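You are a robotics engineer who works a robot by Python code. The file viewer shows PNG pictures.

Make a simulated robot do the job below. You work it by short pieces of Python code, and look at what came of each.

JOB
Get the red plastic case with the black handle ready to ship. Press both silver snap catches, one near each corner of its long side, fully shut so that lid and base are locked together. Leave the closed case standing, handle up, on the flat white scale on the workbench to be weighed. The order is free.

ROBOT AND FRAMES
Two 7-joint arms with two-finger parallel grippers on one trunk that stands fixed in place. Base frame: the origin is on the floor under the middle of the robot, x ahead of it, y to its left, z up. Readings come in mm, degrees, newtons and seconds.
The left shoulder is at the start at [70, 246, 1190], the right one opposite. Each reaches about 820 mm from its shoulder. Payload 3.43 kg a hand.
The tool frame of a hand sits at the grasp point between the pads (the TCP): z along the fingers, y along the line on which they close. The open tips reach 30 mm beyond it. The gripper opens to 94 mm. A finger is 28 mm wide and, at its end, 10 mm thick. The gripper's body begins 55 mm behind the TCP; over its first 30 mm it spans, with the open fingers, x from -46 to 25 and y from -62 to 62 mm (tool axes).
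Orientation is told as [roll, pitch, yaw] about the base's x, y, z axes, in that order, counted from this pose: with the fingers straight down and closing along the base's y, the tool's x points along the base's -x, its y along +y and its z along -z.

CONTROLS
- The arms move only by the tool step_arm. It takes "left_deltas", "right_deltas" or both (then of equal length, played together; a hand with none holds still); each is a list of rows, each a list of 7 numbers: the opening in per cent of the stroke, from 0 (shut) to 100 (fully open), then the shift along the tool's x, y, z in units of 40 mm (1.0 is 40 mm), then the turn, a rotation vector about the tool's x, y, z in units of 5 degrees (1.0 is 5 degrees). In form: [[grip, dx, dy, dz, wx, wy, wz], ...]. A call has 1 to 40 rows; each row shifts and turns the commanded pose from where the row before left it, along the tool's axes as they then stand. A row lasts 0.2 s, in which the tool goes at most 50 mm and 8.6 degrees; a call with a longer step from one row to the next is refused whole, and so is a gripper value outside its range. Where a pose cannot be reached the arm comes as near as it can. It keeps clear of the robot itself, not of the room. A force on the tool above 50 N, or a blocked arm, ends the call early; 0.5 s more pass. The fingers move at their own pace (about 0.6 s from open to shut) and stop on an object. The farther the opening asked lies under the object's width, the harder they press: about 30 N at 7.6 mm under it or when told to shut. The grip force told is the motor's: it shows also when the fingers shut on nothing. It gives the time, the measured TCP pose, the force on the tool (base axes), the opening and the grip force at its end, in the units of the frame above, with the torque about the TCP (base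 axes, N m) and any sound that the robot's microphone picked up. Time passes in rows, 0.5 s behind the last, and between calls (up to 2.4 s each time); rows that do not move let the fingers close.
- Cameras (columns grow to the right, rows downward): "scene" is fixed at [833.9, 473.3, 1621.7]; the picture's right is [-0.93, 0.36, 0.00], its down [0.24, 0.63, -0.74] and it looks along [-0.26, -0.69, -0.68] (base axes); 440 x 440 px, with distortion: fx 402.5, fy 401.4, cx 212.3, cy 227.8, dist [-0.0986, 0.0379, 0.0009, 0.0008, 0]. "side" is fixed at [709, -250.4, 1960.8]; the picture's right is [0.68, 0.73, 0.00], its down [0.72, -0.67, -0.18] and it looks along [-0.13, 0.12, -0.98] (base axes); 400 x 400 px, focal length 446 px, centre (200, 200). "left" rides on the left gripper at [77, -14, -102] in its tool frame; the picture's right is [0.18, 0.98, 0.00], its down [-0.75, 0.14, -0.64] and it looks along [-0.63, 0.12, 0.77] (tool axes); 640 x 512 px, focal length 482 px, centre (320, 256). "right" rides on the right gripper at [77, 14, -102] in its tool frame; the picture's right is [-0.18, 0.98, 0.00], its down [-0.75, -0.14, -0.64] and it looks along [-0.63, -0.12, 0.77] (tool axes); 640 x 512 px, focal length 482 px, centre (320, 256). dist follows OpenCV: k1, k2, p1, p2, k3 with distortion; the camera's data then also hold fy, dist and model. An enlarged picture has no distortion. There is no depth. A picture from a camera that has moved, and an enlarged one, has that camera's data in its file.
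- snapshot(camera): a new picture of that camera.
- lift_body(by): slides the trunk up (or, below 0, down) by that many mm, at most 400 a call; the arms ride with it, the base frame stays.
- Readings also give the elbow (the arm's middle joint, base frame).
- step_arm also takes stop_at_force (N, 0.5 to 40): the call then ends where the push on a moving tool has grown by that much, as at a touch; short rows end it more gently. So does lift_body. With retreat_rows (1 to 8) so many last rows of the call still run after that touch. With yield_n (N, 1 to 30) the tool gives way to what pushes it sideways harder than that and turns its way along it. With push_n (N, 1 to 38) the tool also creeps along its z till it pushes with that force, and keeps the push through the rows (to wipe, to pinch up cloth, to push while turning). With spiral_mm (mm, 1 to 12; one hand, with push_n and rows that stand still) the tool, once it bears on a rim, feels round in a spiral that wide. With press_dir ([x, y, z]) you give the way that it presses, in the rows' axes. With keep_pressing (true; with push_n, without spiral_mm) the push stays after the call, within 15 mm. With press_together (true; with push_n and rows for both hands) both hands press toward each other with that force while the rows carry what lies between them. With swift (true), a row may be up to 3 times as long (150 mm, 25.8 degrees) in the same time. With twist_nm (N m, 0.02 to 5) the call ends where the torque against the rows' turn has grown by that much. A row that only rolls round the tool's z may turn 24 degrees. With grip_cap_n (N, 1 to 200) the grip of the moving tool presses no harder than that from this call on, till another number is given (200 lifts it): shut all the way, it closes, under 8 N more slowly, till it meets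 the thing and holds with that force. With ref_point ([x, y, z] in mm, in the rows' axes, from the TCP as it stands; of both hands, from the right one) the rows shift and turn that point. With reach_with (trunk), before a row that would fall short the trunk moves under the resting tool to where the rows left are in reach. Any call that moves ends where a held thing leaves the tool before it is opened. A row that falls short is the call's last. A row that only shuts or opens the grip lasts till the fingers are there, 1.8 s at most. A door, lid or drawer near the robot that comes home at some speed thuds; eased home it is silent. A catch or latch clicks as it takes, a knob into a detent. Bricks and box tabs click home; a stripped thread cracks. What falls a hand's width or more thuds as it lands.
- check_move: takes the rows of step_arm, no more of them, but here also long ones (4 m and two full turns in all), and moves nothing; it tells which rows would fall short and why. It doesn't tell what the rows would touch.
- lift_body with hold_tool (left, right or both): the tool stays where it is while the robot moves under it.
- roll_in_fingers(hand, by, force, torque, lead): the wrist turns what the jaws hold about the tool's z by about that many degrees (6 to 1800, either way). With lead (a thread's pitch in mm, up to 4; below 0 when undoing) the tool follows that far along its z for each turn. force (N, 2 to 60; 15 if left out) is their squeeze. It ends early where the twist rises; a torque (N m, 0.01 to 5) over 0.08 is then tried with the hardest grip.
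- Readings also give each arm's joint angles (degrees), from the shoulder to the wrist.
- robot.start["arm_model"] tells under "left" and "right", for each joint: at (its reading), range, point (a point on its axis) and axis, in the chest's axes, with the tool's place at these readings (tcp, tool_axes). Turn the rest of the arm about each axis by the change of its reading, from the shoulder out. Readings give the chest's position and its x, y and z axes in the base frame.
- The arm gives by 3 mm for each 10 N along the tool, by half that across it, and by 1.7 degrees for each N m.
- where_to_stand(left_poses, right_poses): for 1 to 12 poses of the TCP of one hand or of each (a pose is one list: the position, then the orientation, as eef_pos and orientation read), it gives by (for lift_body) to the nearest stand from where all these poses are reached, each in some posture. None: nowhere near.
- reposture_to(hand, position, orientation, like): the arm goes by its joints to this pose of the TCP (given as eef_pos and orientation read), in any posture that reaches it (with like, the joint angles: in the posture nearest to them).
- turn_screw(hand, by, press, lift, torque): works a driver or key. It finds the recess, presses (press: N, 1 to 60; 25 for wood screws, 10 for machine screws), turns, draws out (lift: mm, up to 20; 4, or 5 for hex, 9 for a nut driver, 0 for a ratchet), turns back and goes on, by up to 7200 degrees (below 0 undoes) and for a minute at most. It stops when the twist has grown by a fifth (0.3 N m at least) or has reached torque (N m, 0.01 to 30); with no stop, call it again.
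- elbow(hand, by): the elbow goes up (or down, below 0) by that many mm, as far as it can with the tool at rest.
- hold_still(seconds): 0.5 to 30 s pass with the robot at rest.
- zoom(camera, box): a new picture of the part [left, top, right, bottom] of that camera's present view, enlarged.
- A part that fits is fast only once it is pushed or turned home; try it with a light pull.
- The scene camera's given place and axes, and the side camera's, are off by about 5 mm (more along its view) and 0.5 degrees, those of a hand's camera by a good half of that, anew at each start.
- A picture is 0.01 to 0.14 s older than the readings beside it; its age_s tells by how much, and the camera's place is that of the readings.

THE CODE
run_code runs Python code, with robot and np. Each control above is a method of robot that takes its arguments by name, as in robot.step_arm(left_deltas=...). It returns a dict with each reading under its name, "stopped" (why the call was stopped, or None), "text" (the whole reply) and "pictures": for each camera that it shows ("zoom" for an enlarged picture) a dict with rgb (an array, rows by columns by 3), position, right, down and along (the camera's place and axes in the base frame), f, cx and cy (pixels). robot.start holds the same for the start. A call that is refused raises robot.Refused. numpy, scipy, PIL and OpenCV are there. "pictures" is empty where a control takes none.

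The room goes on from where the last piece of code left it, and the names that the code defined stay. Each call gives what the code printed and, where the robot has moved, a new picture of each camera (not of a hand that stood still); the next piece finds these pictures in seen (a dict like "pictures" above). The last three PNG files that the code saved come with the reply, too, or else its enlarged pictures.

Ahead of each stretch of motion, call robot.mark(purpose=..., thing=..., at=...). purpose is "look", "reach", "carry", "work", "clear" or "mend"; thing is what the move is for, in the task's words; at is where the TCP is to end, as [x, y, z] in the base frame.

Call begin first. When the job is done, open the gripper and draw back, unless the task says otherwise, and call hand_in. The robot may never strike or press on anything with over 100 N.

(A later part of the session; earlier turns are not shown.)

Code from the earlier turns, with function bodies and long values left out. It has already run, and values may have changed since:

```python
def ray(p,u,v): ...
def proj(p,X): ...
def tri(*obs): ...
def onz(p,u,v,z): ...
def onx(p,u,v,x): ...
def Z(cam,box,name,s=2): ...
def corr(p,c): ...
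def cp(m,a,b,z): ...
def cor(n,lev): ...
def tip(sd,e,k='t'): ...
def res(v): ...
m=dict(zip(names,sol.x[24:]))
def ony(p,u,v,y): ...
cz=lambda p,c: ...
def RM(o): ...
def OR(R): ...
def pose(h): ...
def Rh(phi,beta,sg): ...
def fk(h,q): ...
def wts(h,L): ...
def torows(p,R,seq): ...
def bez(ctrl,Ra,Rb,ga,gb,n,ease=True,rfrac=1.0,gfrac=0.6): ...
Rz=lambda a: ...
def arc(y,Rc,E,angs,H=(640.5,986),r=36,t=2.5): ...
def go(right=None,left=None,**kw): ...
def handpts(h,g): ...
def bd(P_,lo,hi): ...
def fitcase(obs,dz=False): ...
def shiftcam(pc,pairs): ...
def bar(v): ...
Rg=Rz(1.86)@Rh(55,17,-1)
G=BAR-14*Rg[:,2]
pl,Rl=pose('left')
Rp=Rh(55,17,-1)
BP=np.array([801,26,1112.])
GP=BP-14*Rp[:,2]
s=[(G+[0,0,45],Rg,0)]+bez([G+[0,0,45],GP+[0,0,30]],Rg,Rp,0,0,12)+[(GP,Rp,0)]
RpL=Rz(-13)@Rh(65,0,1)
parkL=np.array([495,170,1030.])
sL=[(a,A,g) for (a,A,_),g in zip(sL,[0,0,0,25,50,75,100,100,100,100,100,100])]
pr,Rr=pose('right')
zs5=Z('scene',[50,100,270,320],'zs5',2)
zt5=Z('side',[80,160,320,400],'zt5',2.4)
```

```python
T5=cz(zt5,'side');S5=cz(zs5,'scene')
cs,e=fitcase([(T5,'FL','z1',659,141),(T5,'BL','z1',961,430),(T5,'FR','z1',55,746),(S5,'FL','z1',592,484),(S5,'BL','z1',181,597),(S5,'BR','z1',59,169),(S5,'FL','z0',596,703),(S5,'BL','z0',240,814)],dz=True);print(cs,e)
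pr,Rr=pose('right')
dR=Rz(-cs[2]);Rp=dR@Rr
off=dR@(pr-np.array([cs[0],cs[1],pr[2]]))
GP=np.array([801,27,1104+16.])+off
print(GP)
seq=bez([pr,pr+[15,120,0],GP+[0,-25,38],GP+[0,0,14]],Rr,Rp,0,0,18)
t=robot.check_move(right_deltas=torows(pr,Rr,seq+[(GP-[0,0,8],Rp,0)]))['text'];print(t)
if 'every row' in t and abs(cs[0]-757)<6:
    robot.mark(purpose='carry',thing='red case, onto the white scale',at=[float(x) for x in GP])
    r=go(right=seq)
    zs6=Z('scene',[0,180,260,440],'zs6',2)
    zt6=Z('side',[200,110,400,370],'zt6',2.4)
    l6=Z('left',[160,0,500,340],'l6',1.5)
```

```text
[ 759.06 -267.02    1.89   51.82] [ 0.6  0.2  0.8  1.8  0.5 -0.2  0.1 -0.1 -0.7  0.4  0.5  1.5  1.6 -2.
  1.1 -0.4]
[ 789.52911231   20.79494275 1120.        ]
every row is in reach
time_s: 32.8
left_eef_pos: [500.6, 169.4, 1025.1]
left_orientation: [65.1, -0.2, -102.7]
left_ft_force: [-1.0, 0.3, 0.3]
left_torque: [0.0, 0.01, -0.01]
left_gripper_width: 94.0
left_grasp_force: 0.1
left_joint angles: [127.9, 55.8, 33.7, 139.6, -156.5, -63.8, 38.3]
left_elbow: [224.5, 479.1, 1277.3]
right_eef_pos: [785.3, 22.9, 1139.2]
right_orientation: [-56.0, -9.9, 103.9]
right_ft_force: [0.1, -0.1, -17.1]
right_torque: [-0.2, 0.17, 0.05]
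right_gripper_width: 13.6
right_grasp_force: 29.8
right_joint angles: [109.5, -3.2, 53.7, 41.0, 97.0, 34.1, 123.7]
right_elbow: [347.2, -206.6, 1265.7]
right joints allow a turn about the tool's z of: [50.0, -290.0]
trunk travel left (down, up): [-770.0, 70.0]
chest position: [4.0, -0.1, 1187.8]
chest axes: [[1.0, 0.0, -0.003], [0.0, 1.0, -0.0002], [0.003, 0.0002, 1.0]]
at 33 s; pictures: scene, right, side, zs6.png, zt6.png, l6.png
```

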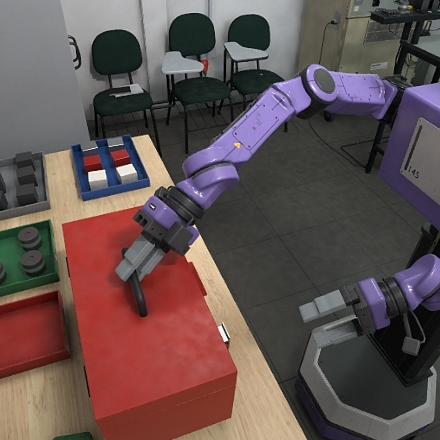

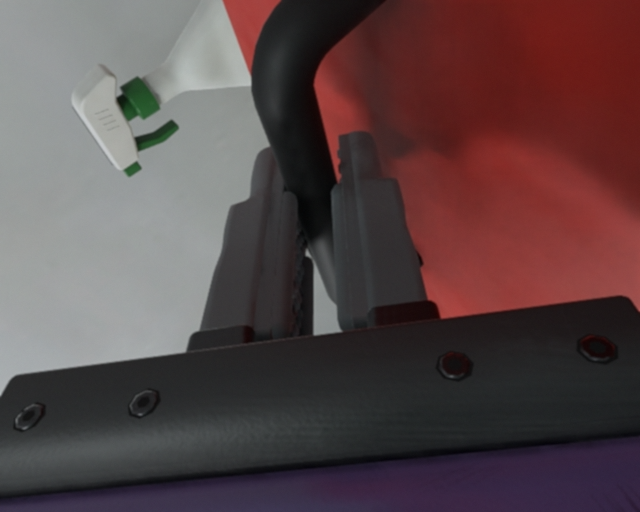

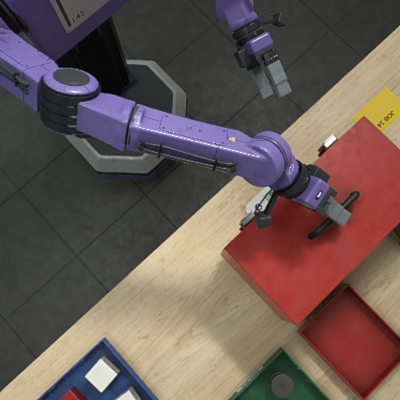

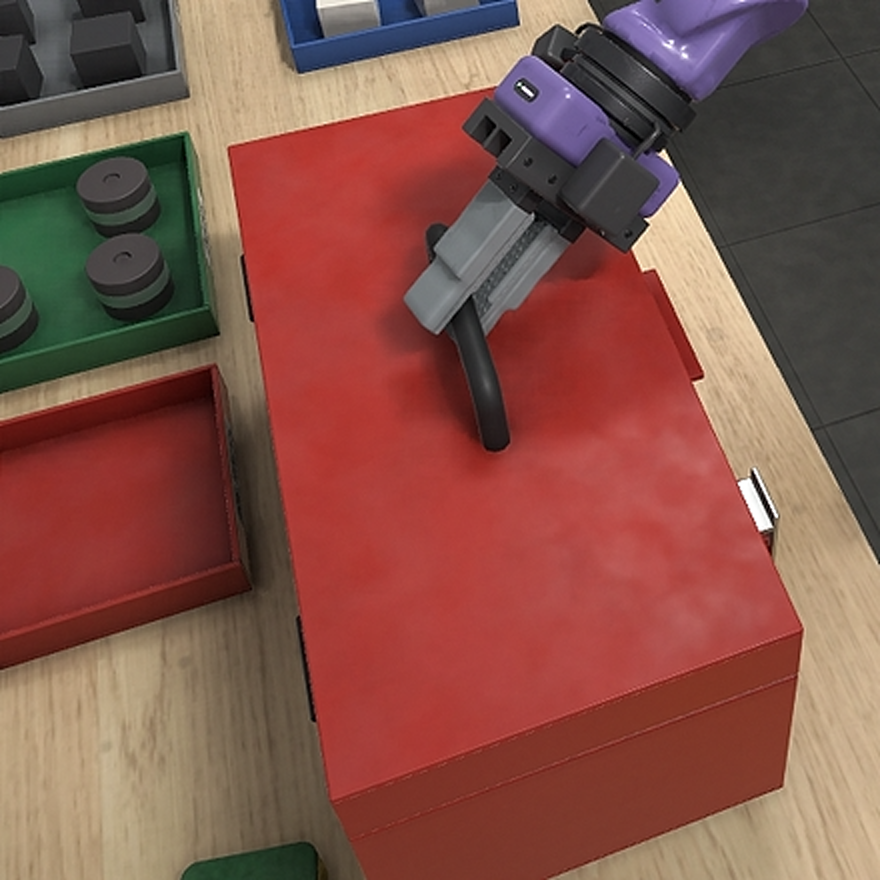

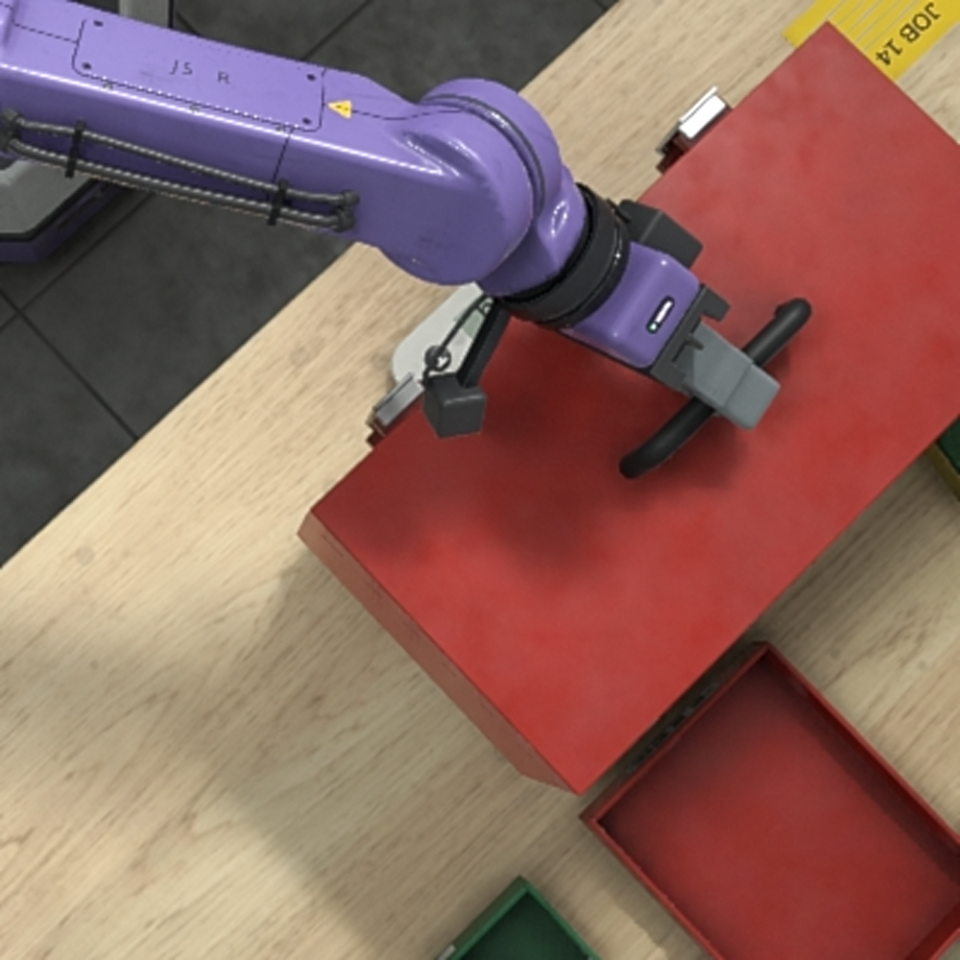

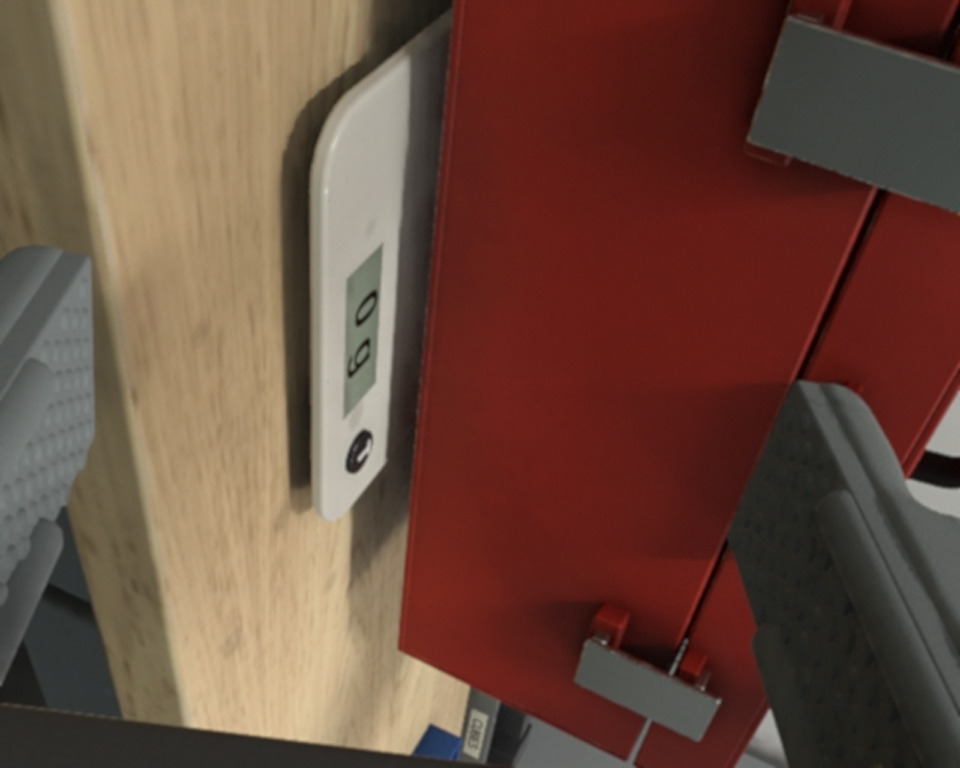

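```python
T6=cz(zt6,'side');S6=cz(zs6,'scene')
cs,e=fitcase([(T6,'FL','z1',828,21),(T6,'FR','z1',311,511),(T6,'BR','z1',580,794),(T6,'FR','z0',298,534),(T6,'BR','z0',523,774),(S6,'FL','z1',803,628),(S6,'BL','z1',331,802),(S6,'BR','z1',228,147),(S6,'FL','z0',783,785)],dz=True);print(cs,e)
print('bottom front corners',onz(T6,298,534,m['z0']+cs[3]-1),onz(S6,783,785,m['z0']+cs[3]-1))
print('sponge',tri((T6,926,450),(S6,322,848)),onz(T6,926,450,905))
```

```text
[ 7.9996e+02  2.8870e+01 -6.0000e-02  3.4960e+01] [ 1.5  0.1  0.2  0.8 -0.2  2.1 -0.8 -2.1 -0.5 -1.6 -1.   0.3 -1.2 -0.3
 -0.3  2.5  3.  -2. ]
bottom front corners [ 702.6 -171.4  933.1] [703.2 228.7 933.1]
sponge (array([935.4, 163.3, 907.6]), [4.6, 4.6]) [940.6 164.2 905. ]
at 33 s; pictures: none, as the robot has not moved
```

```python
pr,Rr=pose('right')
seq=[(pr+[dx,0,-dz],Rr,0) for dx,dz in[(0,4),(0,8.5),(0,12.5),(0,15.5),(0,17.5),(0,19),(.6,20.5),(1.2,22),(1.8,23.2),(2.2,24),(2.2,24),(2.2,24)]]
robot.mark(purpose='carry',thing='red case, set down on the white scale',at=[float(pr[0]),float(pr[1]),1120.])
r=go(right=seq,stop_at_force=22)
l7=Z('left',[160,0,500,340],'l7',1.5)
```

```text
time_s: 35.4
left_eef_pos: [496.7, 170.1, 1027.6]
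left_orientation: [65.2, -0.3, -102.7]
left_ft_force: [0.1, -0.1, 0.5]
left_mean force: [0.03, 0.2, 0.24]
left_torque: [-0.01, 0.01, 0.02]
left_gripper_width: 94.0
left_grasp_force: 0.0
left_joint angles: [127.9, 55.8, 33.7, 139.6, -156.5, -63.8, 38.3]
left_elbow: [224.5, 479.1, 1277.3]
right_eef_pos: [785.2, 21.9, 1121.5]
right_orientation: [-56.2, -10.2, 103.8]
right_ft_force: [-2.8, 0.2, -2.0]
right_mean force: [-3.09, -1.14, -1.72]
right_torque: [0.09, -0.11, -0.06]
right_gripper_width: 13.6
right_grasp_force: 29.9
right_joint angles: [107.8, -3.2, 52.8, 41.3, 95.7, 31.7, 126.4]
right_elbow: [349.3, -208.1, 1262.2]
right joints allow a turn about the tool's z of: [50.0, -290.0]
trunk travel left (down, up): [-770.0, 70.0]
chest position: [0.5, -0.7, 1188.9]
chest axes: [[1.0, -0.0001, 0.0003], [0.0001, 1.0, 0.0001], [-0.0003, -0.0001, 1.0]]
at 35 s; pictures: scene, right, left, side, l7.png
```

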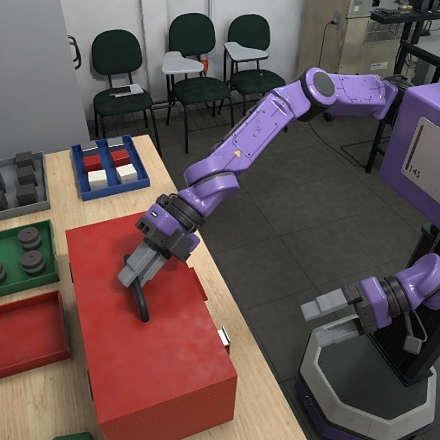

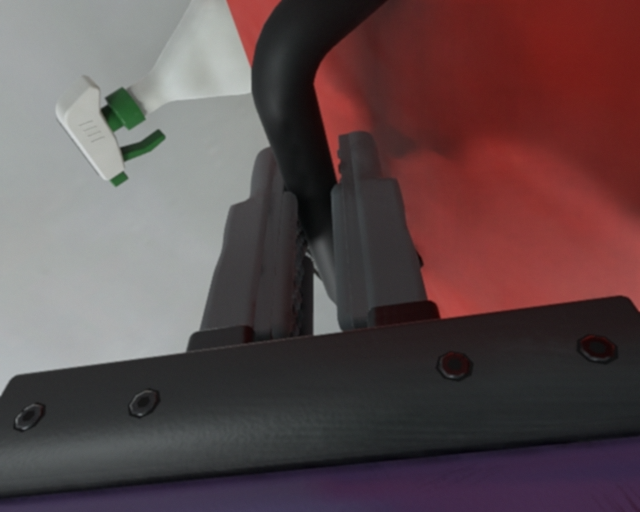

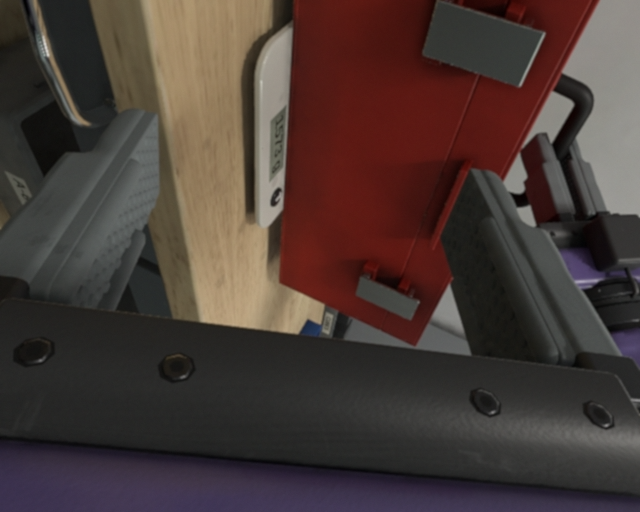

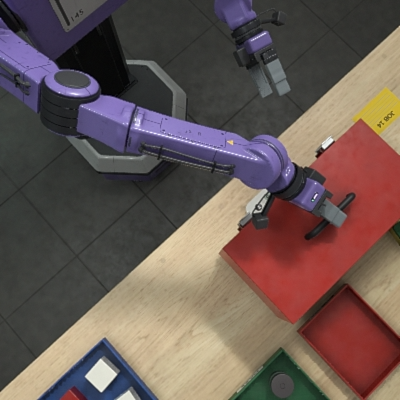

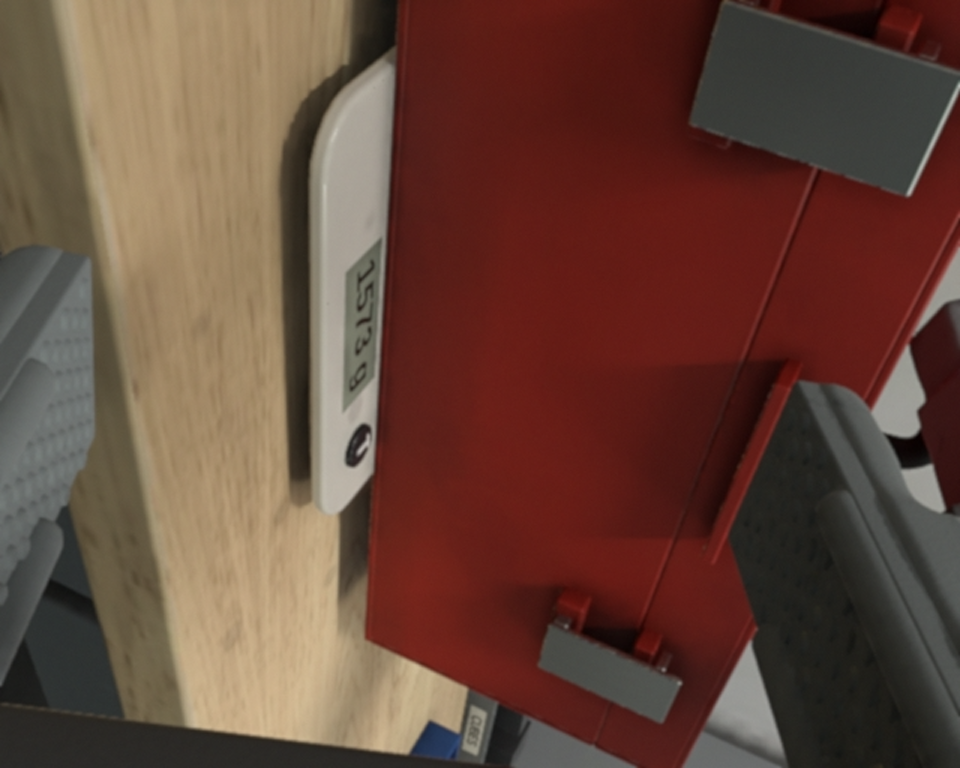

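```python
pr,Rr=pose('right');zt_=Rr[:,2]
end=np.array([610,-110,1215.])
ret=bez([pr,pr-130*zt_,end],Rr,Rr,0,0,12)
seq=[(pr,Rr,28),(pr,Rr,28)]+[(a,A,g) for (a,A,_),g in zip(ret,[28,28,28,28,28,50,75,100,100,100,100,100])]
t=robot.check_move(right_deltas=torows(pr,Rr,seq))['text'];print(t)
if 'every row' in t:
    robot.mark(purpose='clear',thing='black handle of the red case',at=[float(x) for x in end])
    r=go(right=seq)
    l8=Z('left',[230,0,600,350],'l8',1.5)
    zs8=Z('scene',[30,190,280,440],'zs8',2)
    zt8=Z('side',[200,110,400,330],'zt8',2.4)
```

```text
every row is in reach
time_s: 40.1
left_eef_pos: [498.2, 169.4, 1026.7]
left_orientation: [65.2, -0.3, -102.7]
left_ft_force: [0.1, 0.1, 0.0]
left_torque: [0.03, -0.03, 0.02]
left_gripper_width: 94.0
left_grasp_force: 0.1
left_joint angles: [127.9, 55.8, 33.7, 139.6, -156.5, -63.8, 38.3]
left_elbow: [224.5, 479.1, 1277.3]
right_eef_pos: [612.6, -111.5, 1210.8]
right_orientation: [-56.1, -9.8, 103.7]
right_ft_force: [0.2, 0.4, -0.2]
right_torque: [0.02, -0.02, -0.01]
right_gripper_width: 94.2
right_grasp_force: 0.0
right_joint angles: [150.5, 30.2, 38.3, 106.7, 78.1, 29.7, 155.9]
right_elbow: [219.2, -376.5, 1402.6]
right joints allow a turn about the tool's z of: [30.0, -330.0]
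trunk travel left (down, up): [-769.0, 71.0]
chest position: [-0.1, -0.3, 1188.9]
chest axes: [[1.0, 0.0, -0.0004], [0.0, 1.0, -0.0001], [0.0004, 0.0001, 1.0]]
at 40 s; pictures: scene, right, side, l8.png, zs8.png, zt8.png
```

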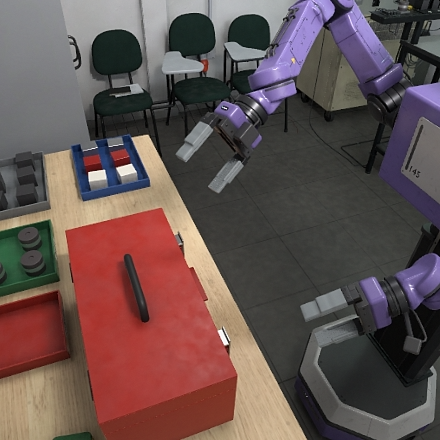

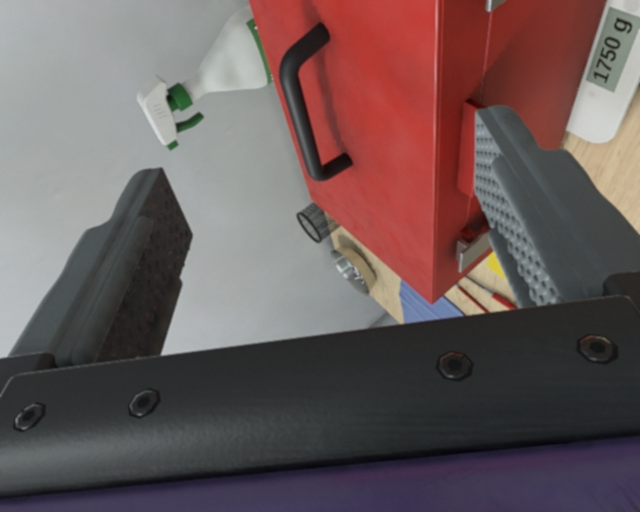

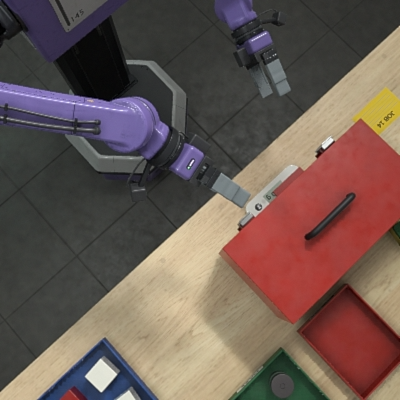

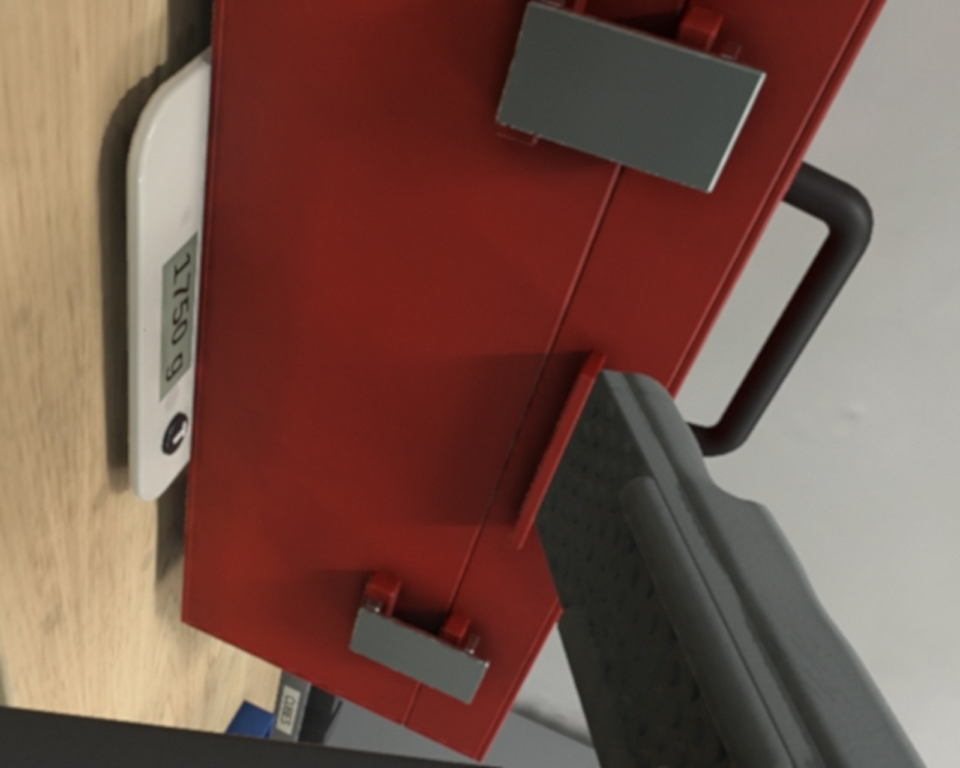

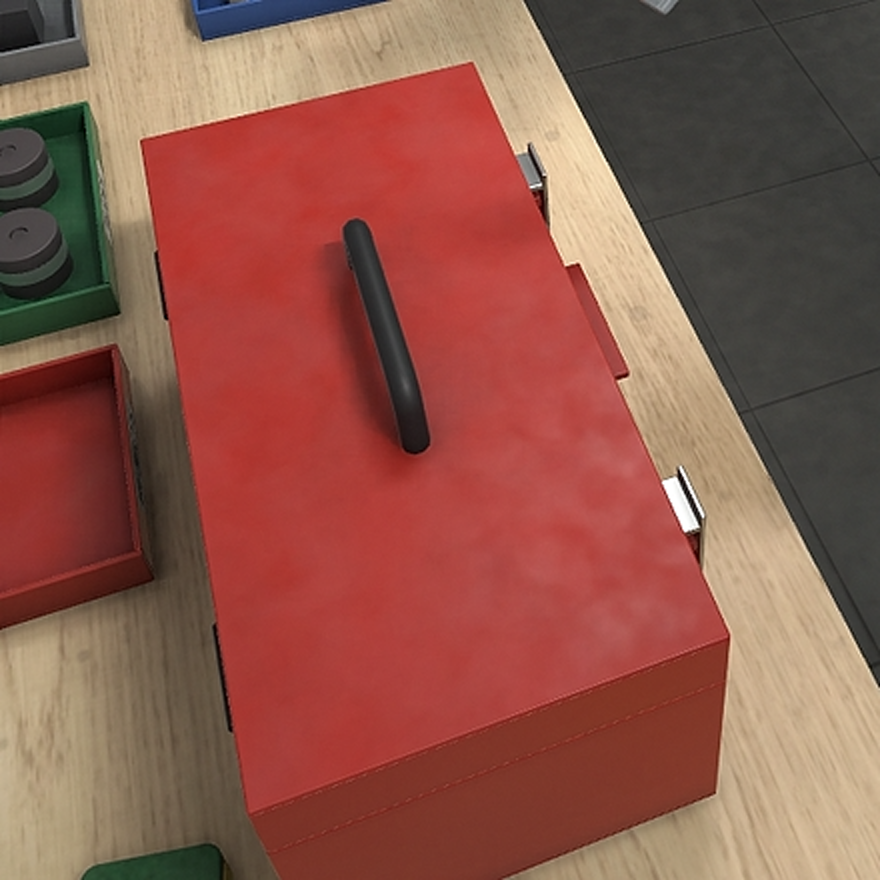

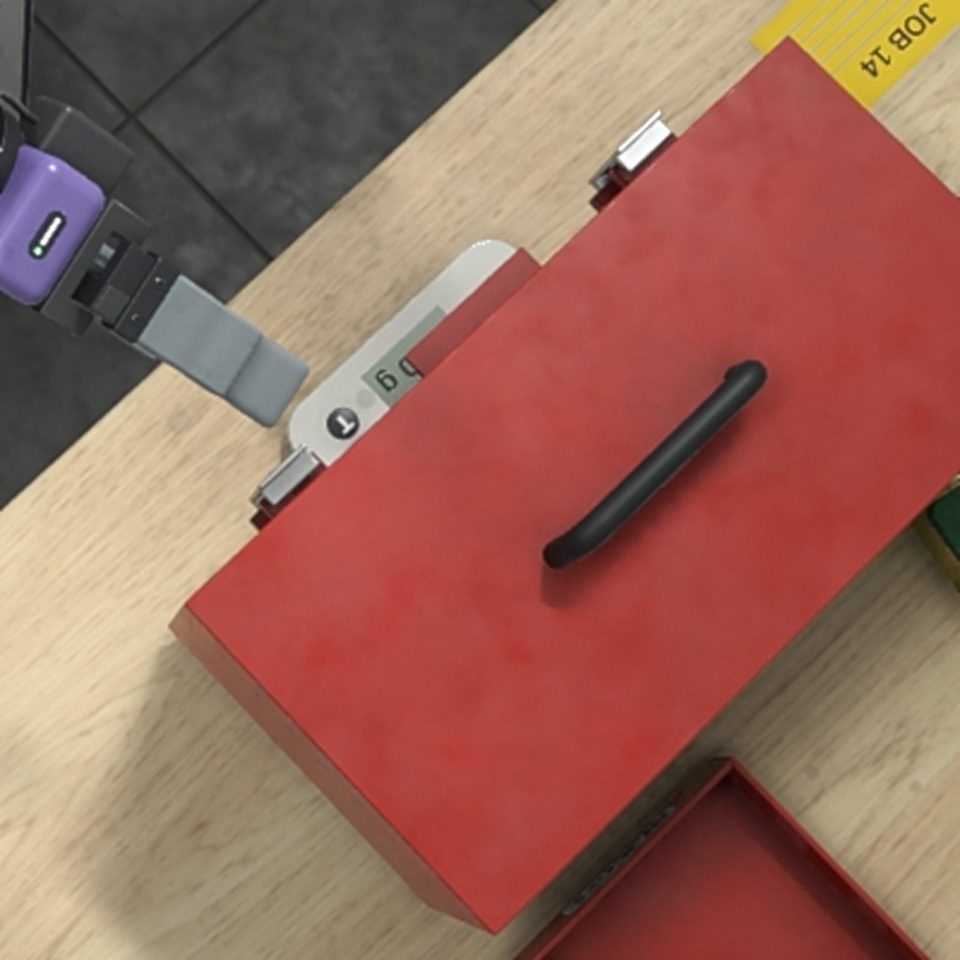

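Request:
hand_in()

```text
Handed in.
```

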